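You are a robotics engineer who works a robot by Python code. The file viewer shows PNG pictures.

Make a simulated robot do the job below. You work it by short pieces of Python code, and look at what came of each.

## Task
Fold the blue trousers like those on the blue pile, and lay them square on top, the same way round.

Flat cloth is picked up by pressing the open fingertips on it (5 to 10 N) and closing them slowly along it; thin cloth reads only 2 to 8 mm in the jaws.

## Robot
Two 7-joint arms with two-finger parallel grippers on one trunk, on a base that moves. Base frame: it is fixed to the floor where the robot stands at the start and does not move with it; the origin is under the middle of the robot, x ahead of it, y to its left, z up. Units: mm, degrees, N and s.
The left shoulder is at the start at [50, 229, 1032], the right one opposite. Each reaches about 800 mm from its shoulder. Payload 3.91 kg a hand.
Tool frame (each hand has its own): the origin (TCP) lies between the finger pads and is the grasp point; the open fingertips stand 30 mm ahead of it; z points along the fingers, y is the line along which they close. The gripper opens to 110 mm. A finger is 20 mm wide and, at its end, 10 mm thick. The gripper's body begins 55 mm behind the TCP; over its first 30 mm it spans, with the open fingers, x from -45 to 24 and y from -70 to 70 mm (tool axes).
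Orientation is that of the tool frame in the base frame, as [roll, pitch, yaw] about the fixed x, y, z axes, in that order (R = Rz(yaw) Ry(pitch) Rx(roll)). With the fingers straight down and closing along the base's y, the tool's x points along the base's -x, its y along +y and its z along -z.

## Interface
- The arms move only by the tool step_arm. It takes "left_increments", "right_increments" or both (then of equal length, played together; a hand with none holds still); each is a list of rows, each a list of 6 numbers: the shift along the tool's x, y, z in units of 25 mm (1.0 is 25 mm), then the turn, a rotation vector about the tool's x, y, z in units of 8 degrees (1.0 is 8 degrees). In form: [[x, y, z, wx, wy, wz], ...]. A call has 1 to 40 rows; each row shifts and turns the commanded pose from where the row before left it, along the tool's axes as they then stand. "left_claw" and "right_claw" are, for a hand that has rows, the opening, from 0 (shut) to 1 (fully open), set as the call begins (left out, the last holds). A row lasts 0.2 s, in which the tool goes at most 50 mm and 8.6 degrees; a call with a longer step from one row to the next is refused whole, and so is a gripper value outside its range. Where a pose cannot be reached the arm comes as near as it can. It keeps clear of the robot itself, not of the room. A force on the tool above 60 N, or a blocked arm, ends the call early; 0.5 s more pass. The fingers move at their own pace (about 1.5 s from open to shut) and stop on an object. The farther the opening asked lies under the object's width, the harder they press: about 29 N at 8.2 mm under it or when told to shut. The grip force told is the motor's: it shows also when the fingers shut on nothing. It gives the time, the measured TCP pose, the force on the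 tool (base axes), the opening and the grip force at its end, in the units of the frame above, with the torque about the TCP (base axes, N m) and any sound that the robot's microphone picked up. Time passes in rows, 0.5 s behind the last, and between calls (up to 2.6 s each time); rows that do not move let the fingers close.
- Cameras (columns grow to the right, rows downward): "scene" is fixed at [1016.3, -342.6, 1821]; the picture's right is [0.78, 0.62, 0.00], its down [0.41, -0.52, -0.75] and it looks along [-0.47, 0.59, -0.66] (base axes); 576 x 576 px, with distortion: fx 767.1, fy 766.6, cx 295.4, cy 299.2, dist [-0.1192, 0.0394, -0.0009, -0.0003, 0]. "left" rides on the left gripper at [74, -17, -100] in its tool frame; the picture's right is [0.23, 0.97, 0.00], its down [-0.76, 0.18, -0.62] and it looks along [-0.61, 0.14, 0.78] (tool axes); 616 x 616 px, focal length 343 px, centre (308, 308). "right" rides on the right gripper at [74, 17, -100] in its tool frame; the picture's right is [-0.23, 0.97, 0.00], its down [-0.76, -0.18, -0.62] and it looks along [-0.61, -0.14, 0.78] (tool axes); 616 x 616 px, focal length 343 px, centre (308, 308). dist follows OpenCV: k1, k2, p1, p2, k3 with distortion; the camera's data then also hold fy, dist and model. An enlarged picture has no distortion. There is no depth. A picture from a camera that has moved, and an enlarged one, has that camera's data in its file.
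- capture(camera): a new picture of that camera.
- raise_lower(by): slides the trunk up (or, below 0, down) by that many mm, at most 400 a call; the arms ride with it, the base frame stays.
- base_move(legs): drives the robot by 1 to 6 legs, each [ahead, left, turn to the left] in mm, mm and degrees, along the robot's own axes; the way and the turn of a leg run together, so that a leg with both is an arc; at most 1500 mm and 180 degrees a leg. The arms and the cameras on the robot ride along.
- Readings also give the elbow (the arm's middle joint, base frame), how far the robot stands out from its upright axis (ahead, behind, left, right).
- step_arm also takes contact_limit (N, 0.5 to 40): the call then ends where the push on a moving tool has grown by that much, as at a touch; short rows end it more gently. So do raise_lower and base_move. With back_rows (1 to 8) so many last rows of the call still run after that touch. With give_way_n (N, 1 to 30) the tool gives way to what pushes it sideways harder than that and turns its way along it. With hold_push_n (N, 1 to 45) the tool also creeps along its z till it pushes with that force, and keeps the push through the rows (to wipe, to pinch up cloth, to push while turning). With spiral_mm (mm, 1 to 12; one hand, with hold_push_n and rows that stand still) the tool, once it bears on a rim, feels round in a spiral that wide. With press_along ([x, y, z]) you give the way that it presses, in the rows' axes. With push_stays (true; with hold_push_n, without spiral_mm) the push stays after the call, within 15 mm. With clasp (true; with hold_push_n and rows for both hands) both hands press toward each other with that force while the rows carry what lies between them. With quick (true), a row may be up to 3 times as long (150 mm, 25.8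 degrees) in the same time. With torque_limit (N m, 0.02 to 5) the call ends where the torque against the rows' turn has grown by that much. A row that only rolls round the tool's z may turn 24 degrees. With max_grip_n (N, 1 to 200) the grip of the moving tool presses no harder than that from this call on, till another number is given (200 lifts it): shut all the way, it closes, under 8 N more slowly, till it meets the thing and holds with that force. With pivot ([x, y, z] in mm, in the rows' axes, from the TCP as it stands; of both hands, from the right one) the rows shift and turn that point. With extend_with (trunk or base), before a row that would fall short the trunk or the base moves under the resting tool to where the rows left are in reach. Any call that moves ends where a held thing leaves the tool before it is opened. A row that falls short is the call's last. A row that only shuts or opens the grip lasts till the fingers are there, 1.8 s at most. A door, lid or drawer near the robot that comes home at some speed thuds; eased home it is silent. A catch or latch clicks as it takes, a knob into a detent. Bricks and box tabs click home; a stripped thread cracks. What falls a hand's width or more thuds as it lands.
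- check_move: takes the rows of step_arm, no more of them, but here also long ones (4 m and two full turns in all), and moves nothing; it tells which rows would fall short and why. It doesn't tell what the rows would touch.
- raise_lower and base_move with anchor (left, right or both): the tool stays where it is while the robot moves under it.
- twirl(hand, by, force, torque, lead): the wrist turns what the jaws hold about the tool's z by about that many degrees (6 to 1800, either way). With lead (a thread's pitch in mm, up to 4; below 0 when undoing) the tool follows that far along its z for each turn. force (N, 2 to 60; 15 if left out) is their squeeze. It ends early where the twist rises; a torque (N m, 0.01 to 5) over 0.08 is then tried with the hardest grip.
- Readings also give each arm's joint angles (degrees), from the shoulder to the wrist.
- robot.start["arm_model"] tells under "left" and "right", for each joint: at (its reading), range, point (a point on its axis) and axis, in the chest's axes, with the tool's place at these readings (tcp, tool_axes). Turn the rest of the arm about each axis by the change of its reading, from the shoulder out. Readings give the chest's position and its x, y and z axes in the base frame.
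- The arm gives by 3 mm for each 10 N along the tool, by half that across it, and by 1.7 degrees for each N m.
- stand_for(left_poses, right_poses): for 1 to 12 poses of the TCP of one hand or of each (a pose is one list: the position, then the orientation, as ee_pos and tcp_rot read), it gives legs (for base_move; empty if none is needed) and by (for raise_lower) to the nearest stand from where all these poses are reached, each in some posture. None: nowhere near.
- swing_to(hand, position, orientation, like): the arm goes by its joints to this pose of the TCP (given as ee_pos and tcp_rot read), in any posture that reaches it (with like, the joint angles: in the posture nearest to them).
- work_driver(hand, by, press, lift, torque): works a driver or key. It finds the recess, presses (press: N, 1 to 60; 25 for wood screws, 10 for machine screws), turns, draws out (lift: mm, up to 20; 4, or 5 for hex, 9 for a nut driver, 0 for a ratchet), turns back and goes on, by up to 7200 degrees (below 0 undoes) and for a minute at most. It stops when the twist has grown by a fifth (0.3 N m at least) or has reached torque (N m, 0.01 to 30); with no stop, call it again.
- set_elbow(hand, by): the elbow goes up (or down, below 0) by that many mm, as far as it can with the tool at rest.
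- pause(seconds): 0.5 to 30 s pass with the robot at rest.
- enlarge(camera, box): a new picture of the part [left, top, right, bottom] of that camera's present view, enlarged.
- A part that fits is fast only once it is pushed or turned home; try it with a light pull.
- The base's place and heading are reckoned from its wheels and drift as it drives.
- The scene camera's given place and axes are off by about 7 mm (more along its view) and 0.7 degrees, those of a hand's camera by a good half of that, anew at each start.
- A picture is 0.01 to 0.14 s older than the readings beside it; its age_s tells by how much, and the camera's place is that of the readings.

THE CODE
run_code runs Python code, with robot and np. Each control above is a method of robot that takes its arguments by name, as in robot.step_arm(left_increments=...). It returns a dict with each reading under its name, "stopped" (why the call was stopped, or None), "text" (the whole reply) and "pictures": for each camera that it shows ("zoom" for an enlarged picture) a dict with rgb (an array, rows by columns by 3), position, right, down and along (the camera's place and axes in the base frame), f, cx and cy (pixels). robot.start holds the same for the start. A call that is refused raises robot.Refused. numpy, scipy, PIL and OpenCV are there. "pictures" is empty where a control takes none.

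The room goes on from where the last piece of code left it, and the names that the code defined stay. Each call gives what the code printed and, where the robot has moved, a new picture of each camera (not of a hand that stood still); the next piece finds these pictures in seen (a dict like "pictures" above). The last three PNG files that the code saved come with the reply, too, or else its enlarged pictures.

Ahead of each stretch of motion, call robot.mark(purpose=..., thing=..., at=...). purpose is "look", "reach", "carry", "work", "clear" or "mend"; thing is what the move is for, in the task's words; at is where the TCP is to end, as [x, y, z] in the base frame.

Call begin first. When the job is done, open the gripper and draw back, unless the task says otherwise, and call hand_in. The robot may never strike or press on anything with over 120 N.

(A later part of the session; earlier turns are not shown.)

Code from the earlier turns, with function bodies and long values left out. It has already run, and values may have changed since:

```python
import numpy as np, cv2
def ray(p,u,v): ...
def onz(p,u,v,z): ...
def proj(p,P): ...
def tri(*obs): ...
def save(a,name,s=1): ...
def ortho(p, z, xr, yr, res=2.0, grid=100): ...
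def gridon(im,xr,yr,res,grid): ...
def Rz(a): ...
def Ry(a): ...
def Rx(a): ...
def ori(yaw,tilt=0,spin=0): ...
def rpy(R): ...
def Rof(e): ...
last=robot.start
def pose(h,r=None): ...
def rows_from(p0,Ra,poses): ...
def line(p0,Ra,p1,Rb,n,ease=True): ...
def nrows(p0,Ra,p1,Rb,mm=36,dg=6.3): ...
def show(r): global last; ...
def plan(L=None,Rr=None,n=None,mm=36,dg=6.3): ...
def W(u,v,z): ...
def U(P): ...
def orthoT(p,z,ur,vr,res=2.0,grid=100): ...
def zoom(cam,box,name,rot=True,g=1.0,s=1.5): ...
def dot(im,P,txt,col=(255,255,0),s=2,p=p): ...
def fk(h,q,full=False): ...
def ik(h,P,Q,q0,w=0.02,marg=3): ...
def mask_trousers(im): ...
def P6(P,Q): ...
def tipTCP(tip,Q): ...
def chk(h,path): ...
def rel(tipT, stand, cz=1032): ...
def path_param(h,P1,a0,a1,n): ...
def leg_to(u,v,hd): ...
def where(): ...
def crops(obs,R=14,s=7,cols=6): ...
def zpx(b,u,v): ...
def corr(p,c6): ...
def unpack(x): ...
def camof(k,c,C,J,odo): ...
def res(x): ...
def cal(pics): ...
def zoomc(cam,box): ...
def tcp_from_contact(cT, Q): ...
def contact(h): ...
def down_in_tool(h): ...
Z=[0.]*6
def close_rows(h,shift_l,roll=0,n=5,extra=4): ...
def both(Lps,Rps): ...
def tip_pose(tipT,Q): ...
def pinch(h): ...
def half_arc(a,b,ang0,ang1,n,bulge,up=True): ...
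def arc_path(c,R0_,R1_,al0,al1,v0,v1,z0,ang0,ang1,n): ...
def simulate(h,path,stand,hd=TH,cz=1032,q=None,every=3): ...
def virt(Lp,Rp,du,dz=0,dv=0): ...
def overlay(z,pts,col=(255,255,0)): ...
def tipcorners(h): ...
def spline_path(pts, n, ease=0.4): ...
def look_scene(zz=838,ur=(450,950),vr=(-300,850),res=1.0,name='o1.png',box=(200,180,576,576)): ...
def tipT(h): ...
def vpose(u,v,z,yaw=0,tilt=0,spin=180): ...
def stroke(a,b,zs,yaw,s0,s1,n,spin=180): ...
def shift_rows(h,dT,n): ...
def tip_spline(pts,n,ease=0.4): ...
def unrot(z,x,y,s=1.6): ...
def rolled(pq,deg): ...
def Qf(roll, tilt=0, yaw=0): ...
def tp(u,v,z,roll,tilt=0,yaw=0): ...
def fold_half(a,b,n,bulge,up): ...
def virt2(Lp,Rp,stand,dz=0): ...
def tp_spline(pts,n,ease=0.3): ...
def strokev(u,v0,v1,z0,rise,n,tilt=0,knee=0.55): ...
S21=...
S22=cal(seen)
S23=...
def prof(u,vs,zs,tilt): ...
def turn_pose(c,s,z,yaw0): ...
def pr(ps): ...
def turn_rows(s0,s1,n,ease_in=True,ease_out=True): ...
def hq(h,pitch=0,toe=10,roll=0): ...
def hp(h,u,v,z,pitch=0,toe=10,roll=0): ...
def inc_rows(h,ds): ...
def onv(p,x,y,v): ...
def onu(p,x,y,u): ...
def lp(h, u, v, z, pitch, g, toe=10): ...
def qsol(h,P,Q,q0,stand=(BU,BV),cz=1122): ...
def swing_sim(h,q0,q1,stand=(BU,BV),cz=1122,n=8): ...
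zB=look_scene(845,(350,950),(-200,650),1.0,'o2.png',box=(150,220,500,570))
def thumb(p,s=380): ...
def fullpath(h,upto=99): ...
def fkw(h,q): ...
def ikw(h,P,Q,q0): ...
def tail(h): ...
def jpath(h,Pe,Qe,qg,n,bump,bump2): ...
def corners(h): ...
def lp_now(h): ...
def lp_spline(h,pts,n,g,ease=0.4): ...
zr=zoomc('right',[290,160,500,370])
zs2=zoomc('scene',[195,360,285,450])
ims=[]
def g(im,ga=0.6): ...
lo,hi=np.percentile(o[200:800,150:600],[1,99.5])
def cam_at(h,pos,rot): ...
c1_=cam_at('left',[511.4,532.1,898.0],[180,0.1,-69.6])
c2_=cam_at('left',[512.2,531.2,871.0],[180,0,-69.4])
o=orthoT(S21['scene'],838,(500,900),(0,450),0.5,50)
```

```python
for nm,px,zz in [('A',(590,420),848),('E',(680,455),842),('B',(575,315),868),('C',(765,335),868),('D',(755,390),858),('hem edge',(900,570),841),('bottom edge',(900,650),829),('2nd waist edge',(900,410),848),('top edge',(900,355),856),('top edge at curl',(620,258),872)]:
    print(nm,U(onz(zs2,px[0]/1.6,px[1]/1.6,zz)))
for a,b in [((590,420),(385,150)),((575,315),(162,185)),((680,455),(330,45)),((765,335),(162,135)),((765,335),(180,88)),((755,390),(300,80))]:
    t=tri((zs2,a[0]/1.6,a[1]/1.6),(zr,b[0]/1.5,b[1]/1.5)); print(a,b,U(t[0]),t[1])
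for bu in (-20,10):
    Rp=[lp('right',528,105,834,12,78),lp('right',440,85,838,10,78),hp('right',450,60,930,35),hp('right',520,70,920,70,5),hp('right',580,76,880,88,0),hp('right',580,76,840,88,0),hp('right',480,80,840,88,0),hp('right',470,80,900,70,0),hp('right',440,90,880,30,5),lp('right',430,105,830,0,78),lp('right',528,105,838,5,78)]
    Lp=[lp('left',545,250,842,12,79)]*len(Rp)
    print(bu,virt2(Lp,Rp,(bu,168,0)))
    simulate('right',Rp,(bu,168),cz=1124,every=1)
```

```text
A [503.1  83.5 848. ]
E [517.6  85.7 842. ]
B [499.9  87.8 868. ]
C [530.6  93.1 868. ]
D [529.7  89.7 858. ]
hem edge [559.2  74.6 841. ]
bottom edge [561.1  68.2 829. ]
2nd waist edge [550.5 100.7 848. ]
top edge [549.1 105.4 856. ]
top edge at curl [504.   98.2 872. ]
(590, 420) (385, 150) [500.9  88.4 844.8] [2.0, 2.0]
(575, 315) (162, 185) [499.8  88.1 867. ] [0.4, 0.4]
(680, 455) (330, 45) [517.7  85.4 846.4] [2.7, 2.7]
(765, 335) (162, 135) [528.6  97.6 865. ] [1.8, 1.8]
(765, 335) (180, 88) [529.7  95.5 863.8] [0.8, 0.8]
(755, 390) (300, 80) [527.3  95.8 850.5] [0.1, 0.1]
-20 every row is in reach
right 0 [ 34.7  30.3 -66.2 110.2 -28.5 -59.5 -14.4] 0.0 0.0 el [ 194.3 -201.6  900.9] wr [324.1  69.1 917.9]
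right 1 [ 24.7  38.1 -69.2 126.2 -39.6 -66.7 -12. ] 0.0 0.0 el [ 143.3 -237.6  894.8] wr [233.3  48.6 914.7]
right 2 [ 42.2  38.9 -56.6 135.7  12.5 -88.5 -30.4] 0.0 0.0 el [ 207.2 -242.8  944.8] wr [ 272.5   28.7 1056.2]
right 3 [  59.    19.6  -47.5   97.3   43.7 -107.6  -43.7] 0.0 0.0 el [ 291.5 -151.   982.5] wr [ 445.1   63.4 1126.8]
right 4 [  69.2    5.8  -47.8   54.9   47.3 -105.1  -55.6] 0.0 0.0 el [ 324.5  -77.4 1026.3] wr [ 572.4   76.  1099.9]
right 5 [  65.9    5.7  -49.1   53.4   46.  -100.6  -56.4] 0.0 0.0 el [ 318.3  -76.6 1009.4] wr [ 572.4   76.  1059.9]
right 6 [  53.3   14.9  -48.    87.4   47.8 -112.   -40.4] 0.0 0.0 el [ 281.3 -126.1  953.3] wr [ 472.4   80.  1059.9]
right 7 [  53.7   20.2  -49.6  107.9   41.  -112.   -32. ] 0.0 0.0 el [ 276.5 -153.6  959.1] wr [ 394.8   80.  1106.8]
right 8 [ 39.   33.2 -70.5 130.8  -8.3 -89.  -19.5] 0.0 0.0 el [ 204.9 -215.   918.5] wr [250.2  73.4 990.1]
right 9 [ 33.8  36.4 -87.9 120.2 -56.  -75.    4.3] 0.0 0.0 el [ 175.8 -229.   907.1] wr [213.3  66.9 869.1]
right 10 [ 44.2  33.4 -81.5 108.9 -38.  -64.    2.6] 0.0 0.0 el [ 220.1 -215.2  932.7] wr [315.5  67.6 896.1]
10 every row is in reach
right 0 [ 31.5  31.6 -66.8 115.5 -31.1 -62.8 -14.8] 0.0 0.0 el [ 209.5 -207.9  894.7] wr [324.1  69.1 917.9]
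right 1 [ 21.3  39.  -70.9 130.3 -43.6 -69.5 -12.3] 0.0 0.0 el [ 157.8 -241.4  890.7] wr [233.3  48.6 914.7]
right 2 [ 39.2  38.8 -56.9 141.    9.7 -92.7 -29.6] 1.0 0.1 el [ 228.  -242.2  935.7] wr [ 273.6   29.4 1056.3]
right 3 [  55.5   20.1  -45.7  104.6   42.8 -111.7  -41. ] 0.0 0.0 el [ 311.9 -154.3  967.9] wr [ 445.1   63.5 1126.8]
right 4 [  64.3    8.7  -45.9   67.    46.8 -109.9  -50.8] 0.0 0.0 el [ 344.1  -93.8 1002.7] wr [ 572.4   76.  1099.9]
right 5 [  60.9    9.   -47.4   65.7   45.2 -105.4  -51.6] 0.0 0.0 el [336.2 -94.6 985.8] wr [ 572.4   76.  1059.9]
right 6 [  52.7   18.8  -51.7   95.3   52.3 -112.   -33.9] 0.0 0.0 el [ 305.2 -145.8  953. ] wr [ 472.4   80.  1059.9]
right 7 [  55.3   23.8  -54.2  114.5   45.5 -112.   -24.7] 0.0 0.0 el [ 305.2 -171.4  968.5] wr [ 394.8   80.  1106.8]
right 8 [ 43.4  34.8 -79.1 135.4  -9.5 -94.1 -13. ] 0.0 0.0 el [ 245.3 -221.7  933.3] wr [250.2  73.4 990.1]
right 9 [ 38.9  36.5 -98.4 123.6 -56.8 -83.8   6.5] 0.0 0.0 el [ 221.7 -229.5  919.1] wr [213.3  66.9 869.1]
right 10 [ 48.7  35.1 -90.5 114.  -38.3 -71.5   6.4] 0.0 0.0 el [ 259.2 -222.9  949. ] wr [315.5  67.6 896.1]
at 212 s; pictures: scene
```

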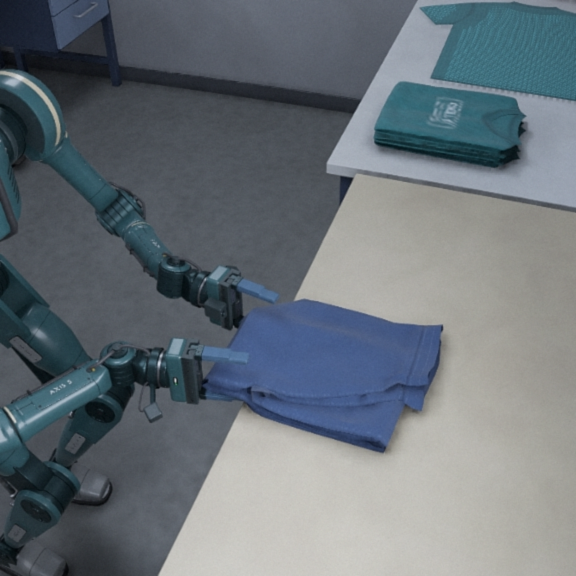

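```python
gR=last['right_finger_gap']; c,pt=lp_now('right')
out_pts=[(*c,pt,10),(474,92,834,2,10),(462,52,828,6,16),(465,25,848,20,42),(495,25,858,22,68),(514,48,853,14,80)]
Rp=lp_spline('right',out_pts,20,gR,0.3)
for P,Q in Rp[1::2]:
    up=Q[:,1]*np.sign(Q[2,1]); print(U(P+30*Q[:,2]-up*gR/2),'body low corners',[U(P+Q@np.array([x,0,-55])-70*up) for x in(-45,24)],'upper tip',U(P+30*Q[:,2]+up*gR/2))
sw=[lp('right',514,110,848,12,gR,80),lp('right',490,140,848,12,gR,80),lp('right',445,140,840,12,gR,80),lp('right',445,50,835,12,gR,80)]
back=[lp('right',440,30,830,20,gR,55),lp('right',430,50,800,5,gR,25),lp('right',440,100,770,-22,gR,10),lp('right',470,105,804,-28,gR,10),lp('right',488,105,837,0,gR,10),hp('right',520,105,950,10),hp('right',520,105,1070,15),hp('right',520,105,1190,20),hp('right',680,105,1169,25),hp('right',540,105,1030,20),hp('right',396,105,885,15)]
print(robot.check_move(right_increments=rows_from(*pose('right'),Rp+sw+back))['text'])
simulate('right',Rp+sw+back,(-113.6,167.6),cz=1124.7,every=2)
```

```text
[474.9  93.3 834.3] body low corners [array([382.4, 122.7, 806. ]), array([394.4,  54.8, 806. ])] upper tip [477.4  93.8 912. ]
[466.5  73.7 830.6] body low corners [array([372.5, 100.4, 804.7]), array([386.3,  32.8, 804.7])] upper tip [471.1  74.6 908.3]
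[462.   52.3 828. ] body low corners [array([365.3,  71.5, 805.9]), array([384.2,   5.1, 805.9])] upper tip [469.7  54.5 905.4]
[462.5  37.9 833.1] body low corners [array([362.5,  43.1, 819.2]), array([390.3, -20.1, 819.2])] upper tip [476.4  44.1 909.4]
[463.8  27.2 843.3] body low corners [array([364. ,  11.8, 839.7]), array([403.8, -44.6, 839.7])] upper tip [483.3  41.  917.3]
[466.8  25.  850.1] body low corners [array([371.5,  -8.7, 850.7]), array([421. , -56.7, 850.7])] upper tip [485.7  44.6 922.9]
[477.3  25.  855. ] body low corners [array([389.2, -24.5, 857.2]), array([446.2, -63.3, 857.2])] upper tip [493.3  48.6 927.4]
[490.7  25.  857.8] body low corners [array([411.6, -37.9, 860.7]), array([474.1, -67.1, 860.7])] upper tip [503.   51.4 929.9]
[502.6  30.8 856.9] body low corners [array([433.2, -42.7, 856.8]), array([499.2, -62.8, 856.8])] upper tip [510.3  56.3 930. ]
[514.  48. 853.] body low corners [array([454.1, -32.8, 843.4]), array([522. , -44.8, 843.4])] upper tip [517.3  66.5 928.5]
every row is in reach
right 0 [ 33.2  27.5 -63.8  98.6 -46.4 -48.9  -1.7] 0.0 0.0 el [  99.1 -188.6  892.6] wr [265.4  61.5 879.7]
right 2 [ 32.2  30.8 -63.7 101.8 -44.5 -48.9  -2.2] 0.0 0.0 el [  90.8 -204.8  896.4] wr [256.   45.9 881.5]
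right 4 [ 32.2  37.1 -63.5 104.9 -40.9 -44.2  -1.5] 0.0 0.0 el [  81.4 -234.1  910.9] wr [253.1  11.3 885.2]
right 6 [ 35.6  43.6 -64.9 106.4 -32.8 -36.6  -2.9] 0.0 0.0 el [  81.2 -262.   936.8] wr [261.5 -24.5 899. ]
right 8 [ 48.8  51.7 -74.3 105.9 -14.3 -23.9  -9.3] 0.0 0.0 el [  96.2 -292.6  992.2] wr [286.2 -67.5 931.8]
right 10 [ 69.4  55.  -93.8 101.2   0.1  -8.1 -13.7] 0.0 0.0 el [ 117.7 -303.9 1055. ] wr [ 318.1 -101.6  958.5]
right 12 [  80.    53.  -104.9   93.5    0.4    7.5  -11.3] 0.0 0.0 el [ 134.7 -297.2 1084.6] wr [ 350.5 -123.4  968.1]
right 14 [  84.    48.6 -108.8   82.7   -1.7   23.5   -9.4] 0.0 0.0 el [ 153.9 -281.3 1095.2] wr [ 390.4 -140.1  974.6]
right 16 [  84.    43.1 -109.    70.    -2.8   38.9  -10.3] 0.0 0.0 el [ 173.8 -259.3 1093. ] wr [ 429.2 -151.9  976.1]
right 18 [  79.1   35.7 -105.    54.7   -0.1   54.1  -15.8] 0.0 0.0 el [ 193.8 -226.6 1069.8] wr [ 462.8 -154.2  956.7]
right 20 [  74.9   25.8 -101.6   46.8    2.7   56.2  -19.2] 0.0 0.0 el [ 213.1 -178.7 1045.9] wr [478.  -93.9 931.9]
right 22 [  73.5   35.7 -101.2   73.2    2.6   39.3  -22.7] 0.0 0.0 el [ 187.7 -226.4 1046.3] wr [409.  -63.9 923.9]
right 24 [  73.4   55.3 -101.4   95.9    4.9   10.6  -21.8] 0.0 0.0 el [ 119.9 -305.1 1066. ] wr [ 329.1 -128.4  941.9]
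right 26 [ 34.7  22.6 -88.3  74.7 -86.4 -73.5  42. ] 0.0 0.0 el [ 104.1 -162.2  883.3] wr [224.7  62.1 723.7]
right 28 [ 51.5  30.1 -87.6  96.4 -42.7 -60.4  14.4] 0.0 0.0 el [ 154.8 -199.5  952.2] wr [271.3  66.9 875.9]
right 30 [ 80.8  32.3 -78.5 106.8  14.7 -66.9 -16.2] 0.0 0.0 el [ 206.  -210.5 1084.8] wr [ 310.7   68.1 1127. ]
right 32 [ 96.    7.3 -68.6  44.7  47.1 -51.6 -57.6] 0.0 0.0 el [ 243.8  -82.5 1164.5] wr [ 483.6   70.4 1262. ]
right 34 [ 46.2  35.8 -81.7 120.9 -23.1 -72.9  -6.8] 0.0 0.0 el [ 128.2 -226.7  944.7] wr [186.7  68.2 942. ]
at 212 s; pictures: scene
```

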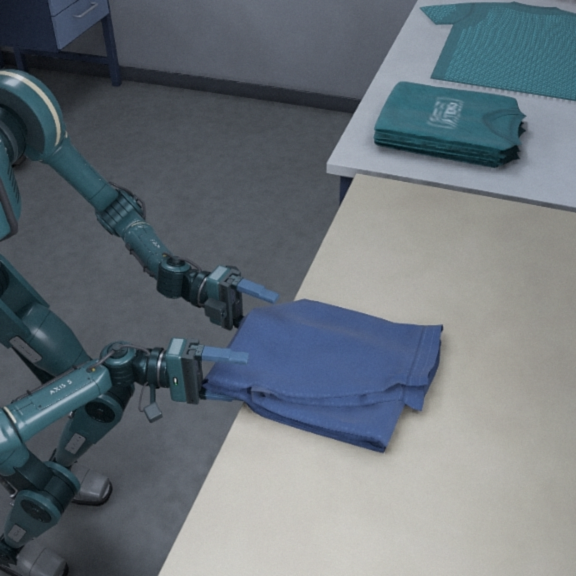

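```python
robot.mark(purpose='mend',thing='rolled-back hems of the blue trousers',at=[float(x) for x in Rp[-1][0]])
r=robot.step_arm(right_increments=rows_from(*pose('right'),Rp)); show(r); print(lp_now('right'))
zs2=zoomc('scene',[195,360,315,480]); save(overlay(zs2,corners('right')),'z1.png',1.6)
zr=zoomc('right',[290,110,500,320]); save(255*(zr['rgb']/255)**0.55,'z2.png',1.5)
```

```text
stopped: None t 216.6
left [347.5, 402.4, 885.7] [91.2, -0.4, 100.5] F [0.6, -0.5, 0.2] gap 79.1 gf 0.2 
    q [21.3, 19.5, -42.9, 98.1, -44.2, -35.5, -20.1] el [-117.1, 477.0, 854.1]
right [468.9, 204.3, 897.6] [-103.9, -0.1, 10.5] F [-0.9, -0.3, 0.2] gap 77.8 gf 0.0 
    q [78.6, 30.4, -109.1, 44.8, 7.4, 62.8, -20.7] el [265.0, -116.0, 1064.1]
base [-167.2, 117.6, 20.7] chest [-165.3, 117.3, 1124.7] out [700.0, 300.0, 390.0, 440.0]
  * right joints allow a turn about the tool's z of [200.0, -160.0]
(array([514.2,  47.5, 852.6]), np.float64(13.899978403740349))
at 217 s; pictures: scene, right, z1.png, z2.png
```

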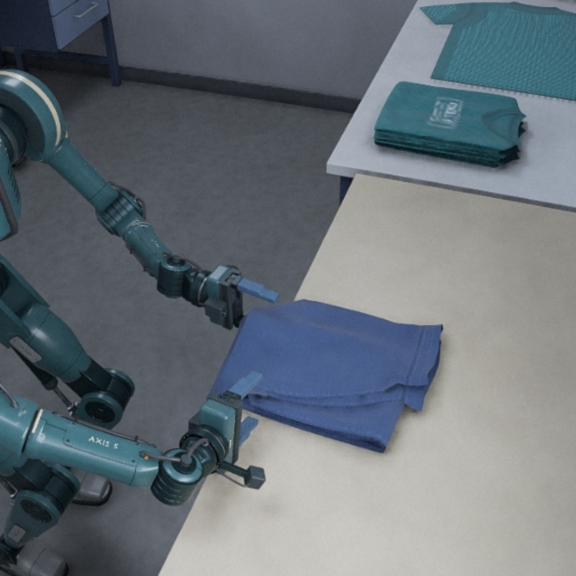

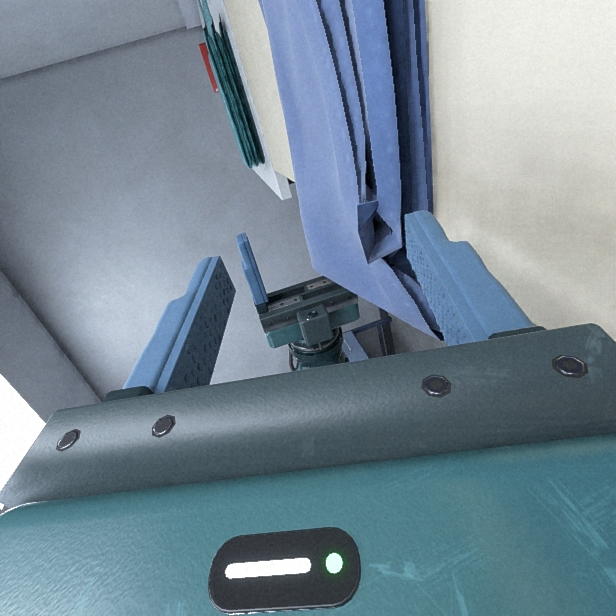

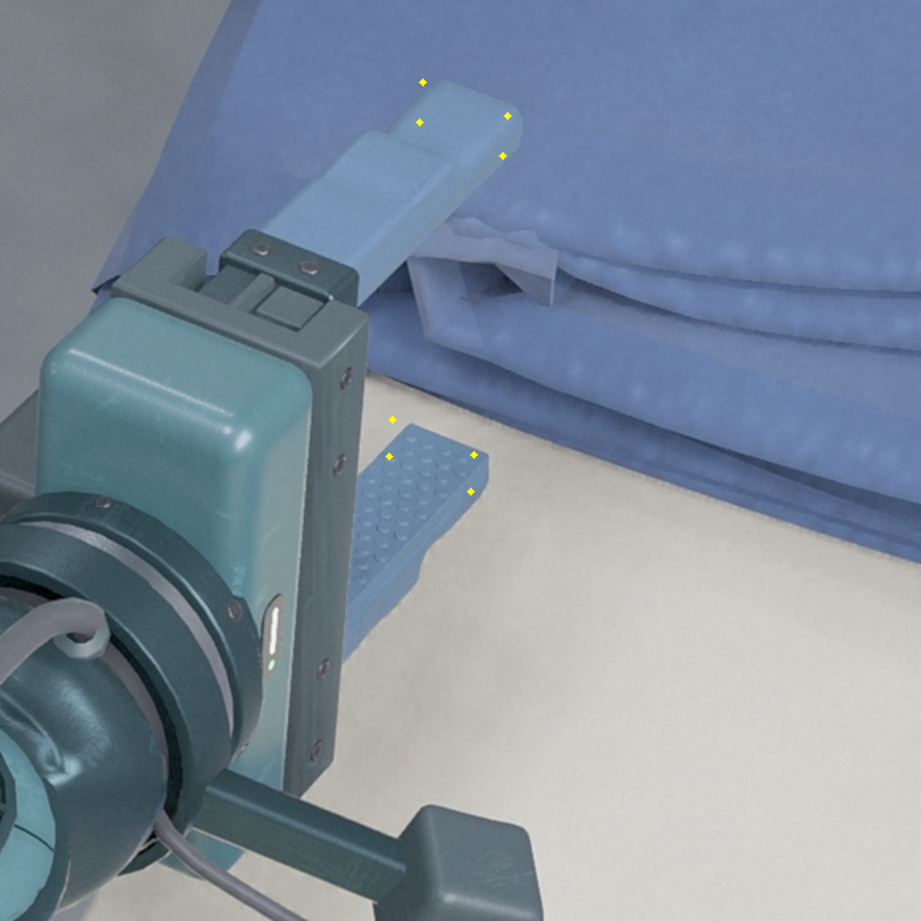

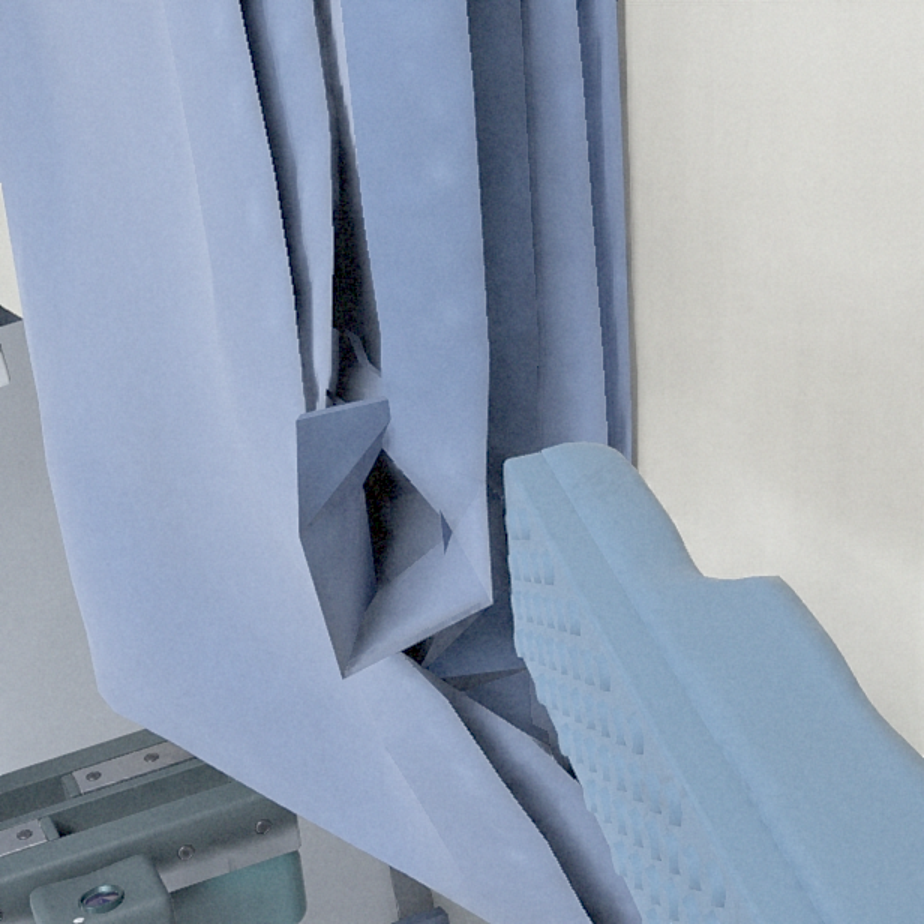

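```python
for nm,a,b in [('A',(430,340),(490,603)),('B',(407,257),(345,678)),('C',(556,250),(298,415)),('D',(552,303),(388,400)),('E',(482,347),(487,480))]:
    t=tri((zs2,(a[0]-16)/1.6,a[1]/1.6),(zr,b[0]/1.5,b[1]/1.5)); print(nm,U(t[0]),t[1])
for px in [(487,350),(470,0),(630,400)]:
    print(px,[onv(zr,px[0]/1.5,px[1]/1.5,v) for v in (72,80)])
for px in [(380,340),(332,330),(365,490),(375,580),(440,515)]:
    print(px,[onv(zr,px[0]/1.5,px[1]/1.5,v) for v in (100,110,120)])
zr3=zoomc('right',[340,170,440,290]); save(255*(zr3['rgb']/255)**0.4,'z2.png',1.5)
```

```text
A [497.8  78.2 843.5] [0.0, 0.0]
B [490.9  85.8 860.1] [0.4, 0.4]
C [519.6 101.6 854.9] [0.5, 0.5]
D [520.3  94.3 845.8] [0.1, 0.1]
E [509.3  82.9 839.8] [1.2, 1.2]
(487, 350) [array([527.7,  72. , 842.2]), array([525.7,  80. , 838.8])]
(470, 0) [array([559.8,  72. , 839.1]), array([559.5,  80. , 835.5])]
(630, 400) [array([517.7,  72. , 827.1]), array([515.2,  80. , 822.9])]
(380, 340) [array([526. , 100. , 843.5]), array([523.8, 110. , 840. ]), array([521.7, 120. , 836.4])]
(332, 330) [array([528.9, 100. , 849.2]), array([526.9, 110. , 845.9]), array([524.9, 120. , 842.7])]
(365, 490) [array([508.8, 100. , 848.8]), array([505.6, 110. , 845.5]), array([502.5, 120. , 842.2])]
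(375, 580) [array([496.9, 100. , 849.6]), array([493.1, 110. , 846.4]), array([489.3, 120. , 843.2])]
(440, 515) [array([502.4, 100. , 839.6]), array([499. , 110. , 835.8]), array([495.5, 120. , 832.1])]
at 217 s; pictures: z2.png
```

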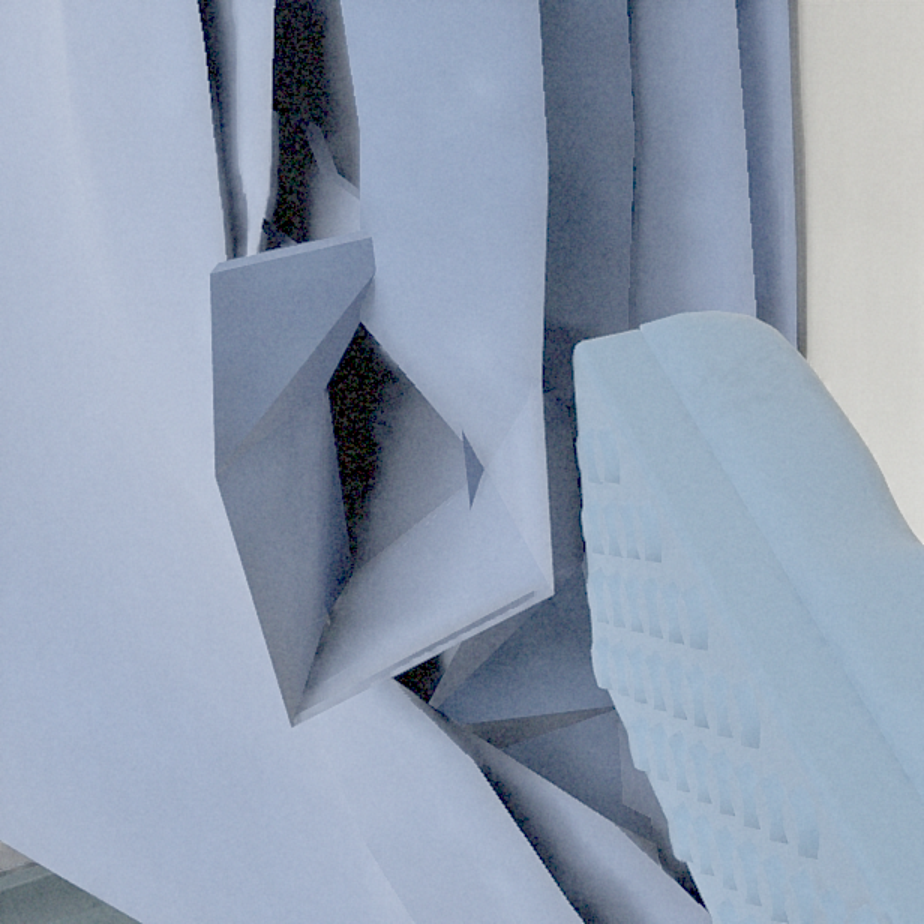

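```python
c,pt=lp_now('right')
Rp=lp_spline('right',[(*c,pt,80),(507,74,853,13,81),(506,86,850,12,82),(505,98,846.5,11,83),(503,116,845.5,10,84)],9,gR,0.3)
kw=dict(right_increments=rows_from(*pose('right'),Rp)); print(robot.check_move(**kw)['text'])
robot.mark(purpose='mend',thing='rolled-back hems of the blue trousers',at=[float(x) for x in Rp[-1][0]])
r=robot.step_arm(**kw); show(r); print(lp_now('right'))
zs2=zoomc('scene',[195,330,315,450]); save(overlay(zs2,corners('right')),'z1.png',1.6)
zr=zoomc('right',[300,130,510,340]); save(255*(zr['rgb']/255)**0.55,'z2.png',1.5)
```

```text
every row is in reach
stopped: None t 218.7
left [347.6, 402.6, 885.6] [91.2, -0.4, 100.5] F [0.7, -0.1, 0.1] gap 79.1 gf 0.3 
    q [21.3, 19.5, -42.9, 98.1, -44.2, -35.5, -20.1] el [-117.1, 477.0, 854.1]
right [436.6, 262.1, 889.6] [-100.2, 0.2, 14.1] F [-0.4, -0.8, 0.8] gap 77.6 gf 0.1 
    q [75.4, 24.2, -105.7, 44.0, 7.9, 61.5, -22.4] el [262.9, -82.9, 1046.0]
base [-167.1, 117.6, 20.7] chest [-165.2, 117.4, 1124.7] out [700.0, 300.0, 390.0, 400.0]
  * right joints allow a turn about the tool's z of [200.0, -160.0]
(array([502.9, 116. , 846.1]), np.float64(10.19993719321026))
at 219 s; pictures: scene, right, z1.png, z2.png
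```

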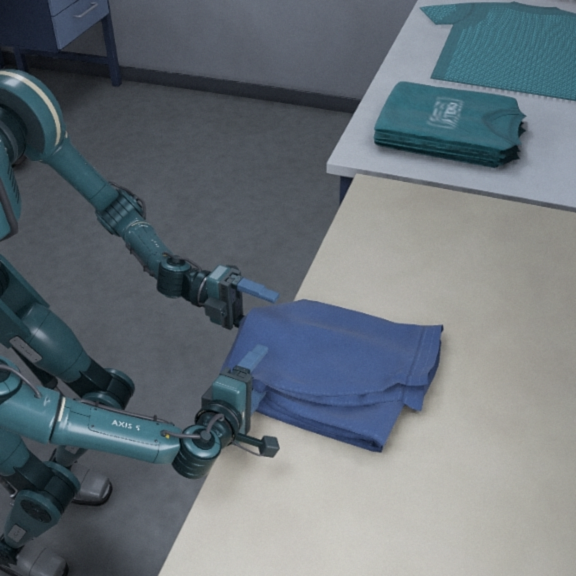

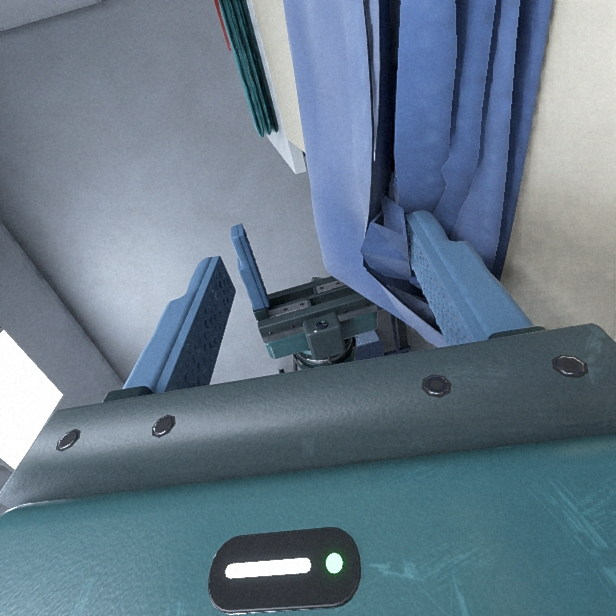

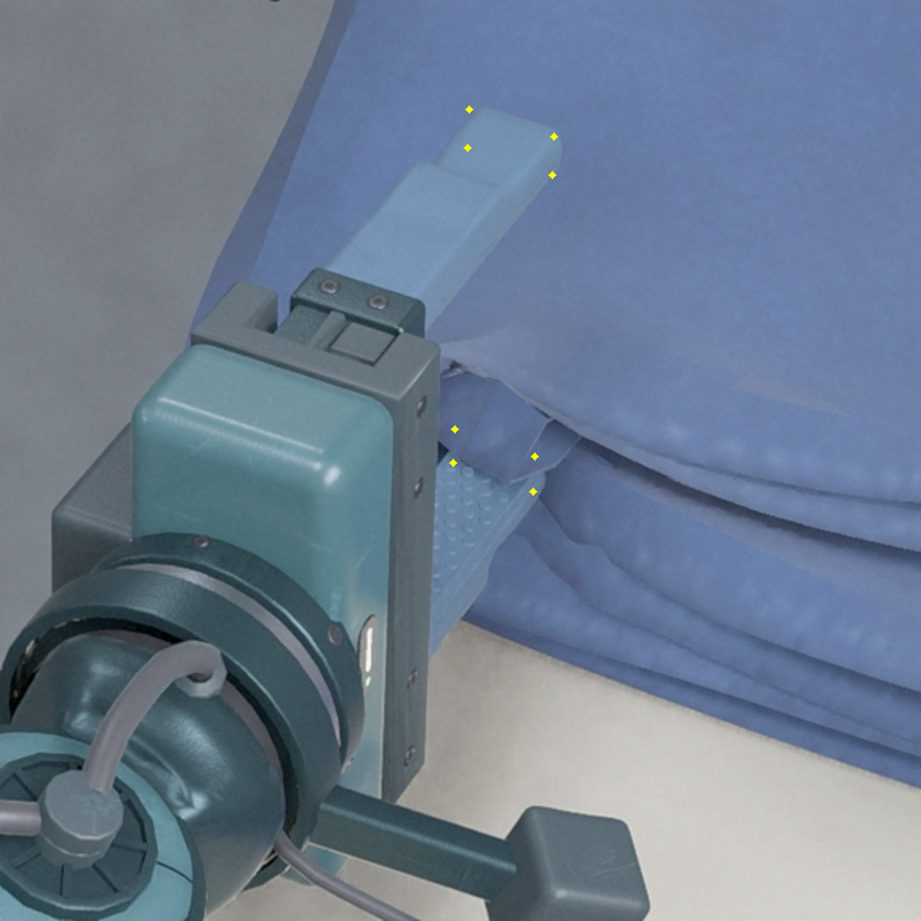

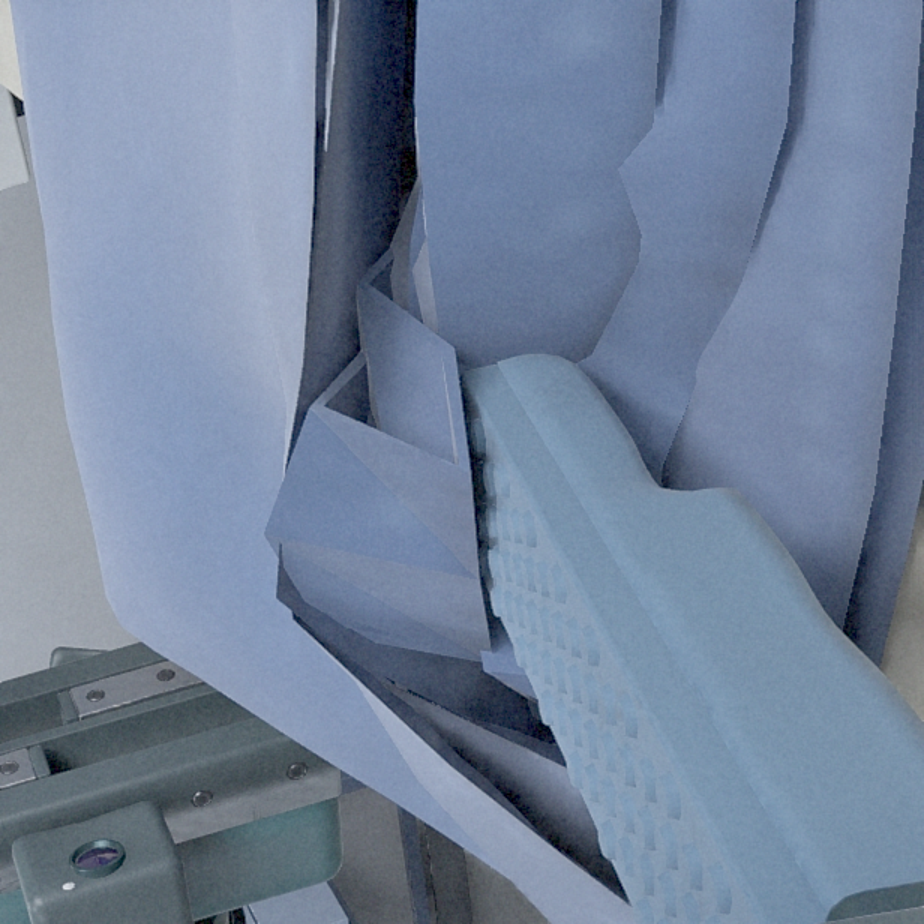

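```python
def sc_on(px,zz): return U(onz(zs2,(px[0]-9)/1.6,px[1]/1.6,zz))
for nm,a,b in [('flap ridge',(495,378),(265,540)),('flap v2',(549,420),(318,405)),('flap v3',(582,437),(362,287)),('flap low',(515,483),(475,578)),('flap low2',(548,470),(455,350)),('hem edge kink',(580,545),(640,240)),('hem edge kink2',(620,555),(622,165))]:
    t=tri((zs2,(a[0]-9)/1.6,a[1]/1.6),(zr,b[0]/1.5,b[1]/1.5)); print(nm,U(t[0]),t[1])
# waist edge: curve in both pictures
we_s=[(495,378),(560,420),(600,440),(680,485),(780,515),(900,535)]
for b in [(290,470),(303,370),(312,250),(316,120),(320,0)]:
    best=min(((tri((zs2,(x-9)/1.6,y/1.6),(zr,b[0]/1.5,b[1]/1.5))) for x,y in [np.array(we_s[i])*(1-t)+np.array(we_s[i+1])*t for i in range(5) for t in np.linspace(0,1,12)]),key=lambda t:t[1][0])
    print('waist edge',b,U(best[0]),best[1])
for px in [(435,330),(420,180),(413,50)]:
    print('floor silhouette',px,[onv(zr,px[0]/1.5,px[1]/1.5,v) for v in (115,130,150)])
```

```text
flap ridge [501.8 116.8 866. ] [0.2, 0.2]
flap v2 [514.7 113.9 859.7] [0.2, 0.2]
flap v3 [521.9 116.7 853.4] [0.6, 0.6]
flap low [508.6  95.2 855.5] [4.8, 4.8]
flap low2 [516.4 109.8 848.2] [0.7, 0.7]
hem edge kink [525.  101.3 835.7] [0.6, 0.6]
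hem edge kink2 [533.2  99.7 837.6] [2.3, 2.3]
waist edge (290, 470) [508.4 116.1 862.7] [0.1, 0.1]
waist edge (303, 370) [517.6 114.1 860.4] [0.2, 0.2]
waist edge (312, 250) [528.6 112.1 858.5] [0.4, 0.4]
waist edge (316, 120) [538.2 110.1 857.2] [0.2, 0.2]
waist edge (320, 0) [547.  107.7 856.2] [0.1, 0.1]
floor silhouette (435, 330) [array([517.5, 115. , 848. ]), array([512.3, 130. , 842.8]), array([505.3, 150. , 835.8])]
floor silhouette (420, 180) [array([530.4, 115. , 847.8]), array([526.7, 130. , 842.5]), array([521.7, 150. , 835.5])]
floor silhouette (413, 50) [array([540.4, 115. , 847.1]), array([537.9, 130. , 841.8]), array([534.5, 150. , 834.7])]
at 219 s; pictures: none, as the robot has not moved
```

```python
def lookR(box=(195,330,315,450),rb=(300,130,510,370)):
    global zs2,zr
    zs2=zoomc('scene',list(box)); save(overlay(zs2,corners('right')),'z1.png',1.6)
    zr=zoomc('right',list(rb)); save(255*(zr['rgb']/255)**0.55,'z2.png',1.5)
c,pt=lp_now('right')
Rp=lp_spline('right',[(*c,pt,84),(492,118,849,10,85),(476,120,849,10,86)],7,gR,0.3)
kw=dict(right_increments=rows_from(*pose('right'),Rp)); print(robot.check_move(**kw)['text'])
robot.mark(purpose='mend',thing='rolled-back hems of the blue trousers',at=[float(x) for x in Rp[-1][0]])
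r=robot.step_arm(**kw); show(r); print(lp_now('right')); lookR()
```

```text
every row is in reach
stopped: None t 220.5
left [347.6, 402.7, 885.6] [91.2, -0.4, 100.5] F [0.6, 0.1, 0.3] gap 79.1 gf 0.5 
    q [21.3, 19.5, -42.9, 98.0, -44.3, -35.5, -20.0] el [-117.1, 477.0, 854.1]
right [410.6, 256.0, 891.6] [-99.8, -0.3, 16.3] F [-0.3, -0.2, 0.0] gap 77.8 gf 0.0 
    q [76.9, 28.6, -107.8, 54.0, 9.3, 58.4, -25.1] el [264.1, -106.2, 1055.1]
base [-167.1, 117.6, 20.7] chest [-165.2, 117.4, 1125.1] out [680.0, 300.0, 390.0, 430.0]
  * right joints allow a turn about the tool's z of [210.0, -170.0]
(array([475.9, 119.7, 848.2]), np.float64(9.799864338518596))
at 221 s; pictures: scene, right, z1.png, z2.png
```

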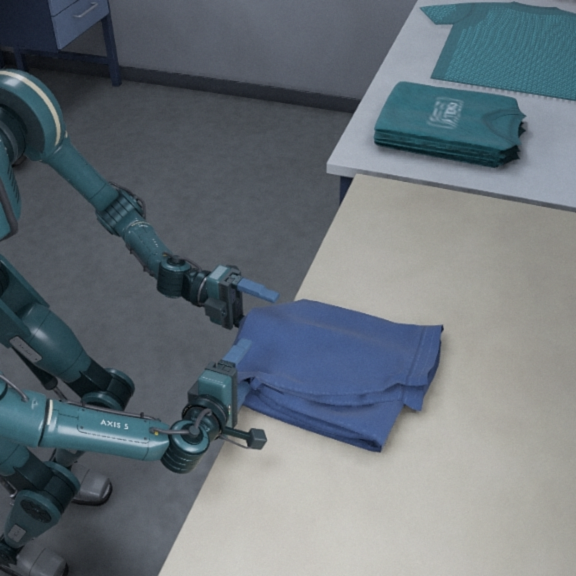

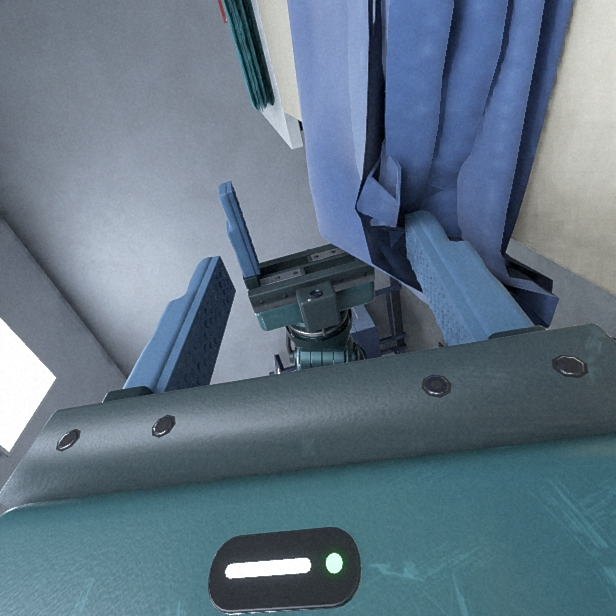

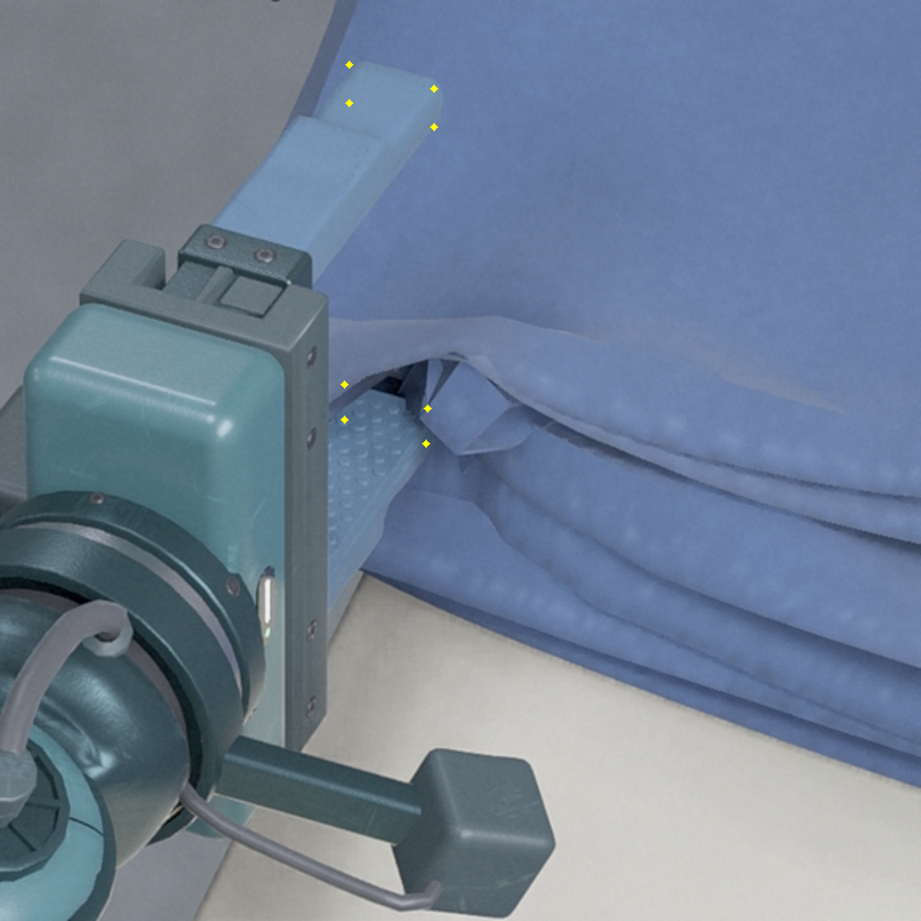

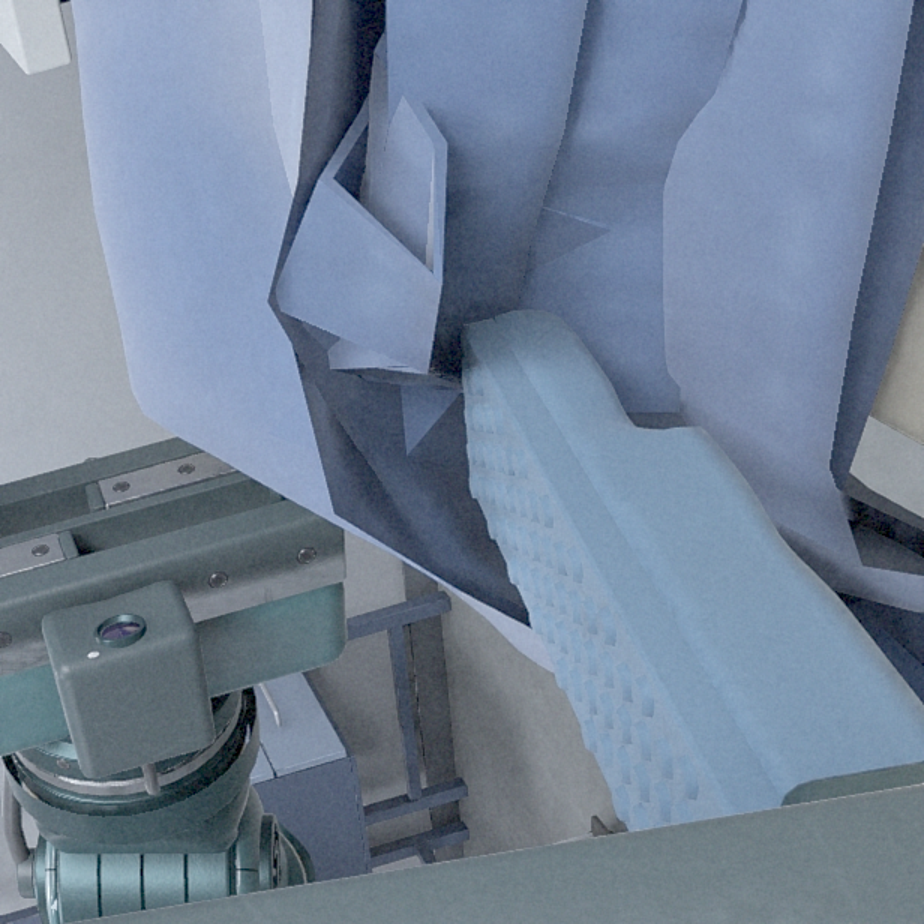

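```python
robot.mark(purpose='mend',thing='fold of the blue trousers (hold it steady)',at=[float(x) for x in pose('left')[0]+[0,0,-30]])
r=robot.step_arm(left_increments=[Z]*3+inc_rows('left',[(0,0,-6)]*5),left_claw=0.0,max_grip_n=10); show(r); print(lp_now('left'))
c,pt=lp_now('right')
Rp=lp_spline('right',[(*c,pt,86),(474,140,850,9,87),(473,168,852,8,88)],8,gR,0.3)
kw=dict(right_increments=rows_from(*pose('right'),Rp)); print(robot.check_move(**kw)['text'])
for P,Q in Rp[-1:]:
    up=Q[:,1]*np.sign(Q[2,1]); print('body low corners',[U(P+Q@np.array([x,0,-55])-70*up) for x in(-45,24)])
```

```text
stopped: None t 227.5
left [347.7, 402.8, 855.4] [91.0, -0.2, 100.6] F [0.2, -0.3, 0.7] gap 10.9 gf 9.2 
    q [18.3, 17.0, -40.9, 93.3, -52.9, -31.0, -14.1] el [-125.1, 461.0, 845.1]
right [410.7, 256.4, 891.7] [-99.8, -0.2, 16.3] F [-0.5, -0.1, 0.1] gap 77.8 gf 0.3 
    q [76.9, 28.5, -107.8, 53.9, 9.3, 58.4, -25.0] el [264.1, -106.2, 1055.1]
base [-167.1, 117.6, 20.7] chest [-165.2, 117.5, 1125.1] out [680.0, 300.0, 380.0, 430.0]
  * left joints allow a turn about the tool's z of [230.0, -90.0]
(array([495.8, 251.3, 849.4]), np.float64(0.9999939070391052))
every row is in reach
body low corners [array([424.9,  81.1, 833. ]), array([493.9,  78.7, 833. ])]
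at 228 s; pictures: scene, left
```

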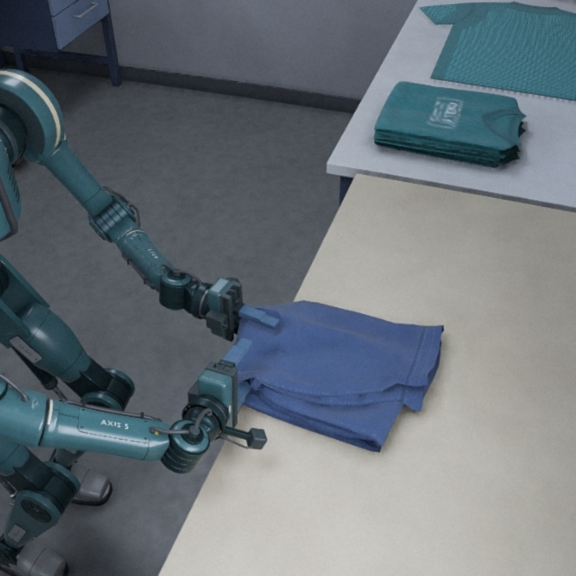

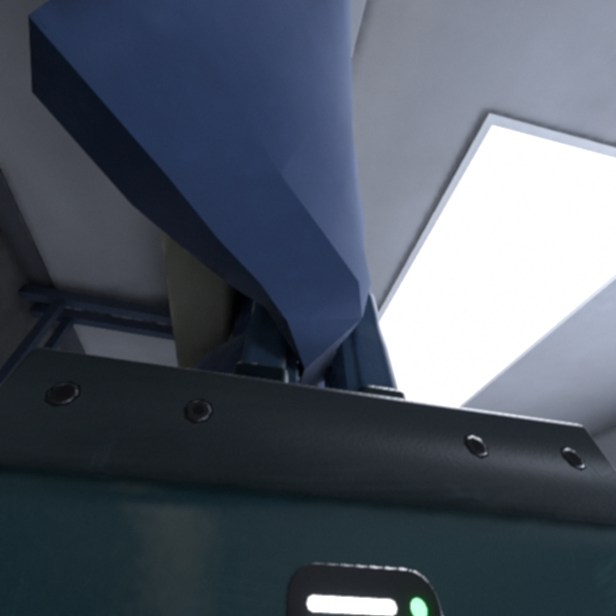

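```python
c,pt=lp_now('right')
Rp=lp_spline('right',[(*c,pt,86),(474,138,851,10,87),(473,160,854,10,88)],7,gR,0.3)
robot.mark(purpose='mend',thing='rolled-back hems of the blue trousers',at=[float(x) for x in Rp[-1][0]])
r=robot.step_arm(right_increments=rows_from(*pose('right'),Rp)); show(r); print(lp_now('right')); lookR(box=(205,320,325,440),rb=(280,100,560,380))
```

```text
stopped: None t 229.4
left [347.4, 402.6, 855.6] [91.0, -0.2, 100.6] F [0.1, -0.2, 0.9] gap 10.9 gf 8.6 
    q [18.3, 17.0, -40.9, 93.4, -52.8, -31.0, -14.2] el [-125.1, 461.0, 845.1]
right [394.8, 293.2, 897.9] [-100.1, 0.0, 18.7] F [-0.5, -0.5, 0.9] gap 77.6 gf 0.1 
    q [77.4, 24.0, -107.4, 52.9, 8.2, 57.1, -23.0] el [265.0, -81.0, 1056.1]
base [-167.2, 117.6, 20.7] chest [-165.2, 117.4, 1125.1] out [680.0, 300.0, 380.0, 410.0]
  * right joints allow a turn about the tool's z of [210.0, -170.0]
(array([472.9, 159.9, 854.4]), np.float64(10.09999999999999))
at 230 s; pictures: scene, right, z1.png, z2.png
```

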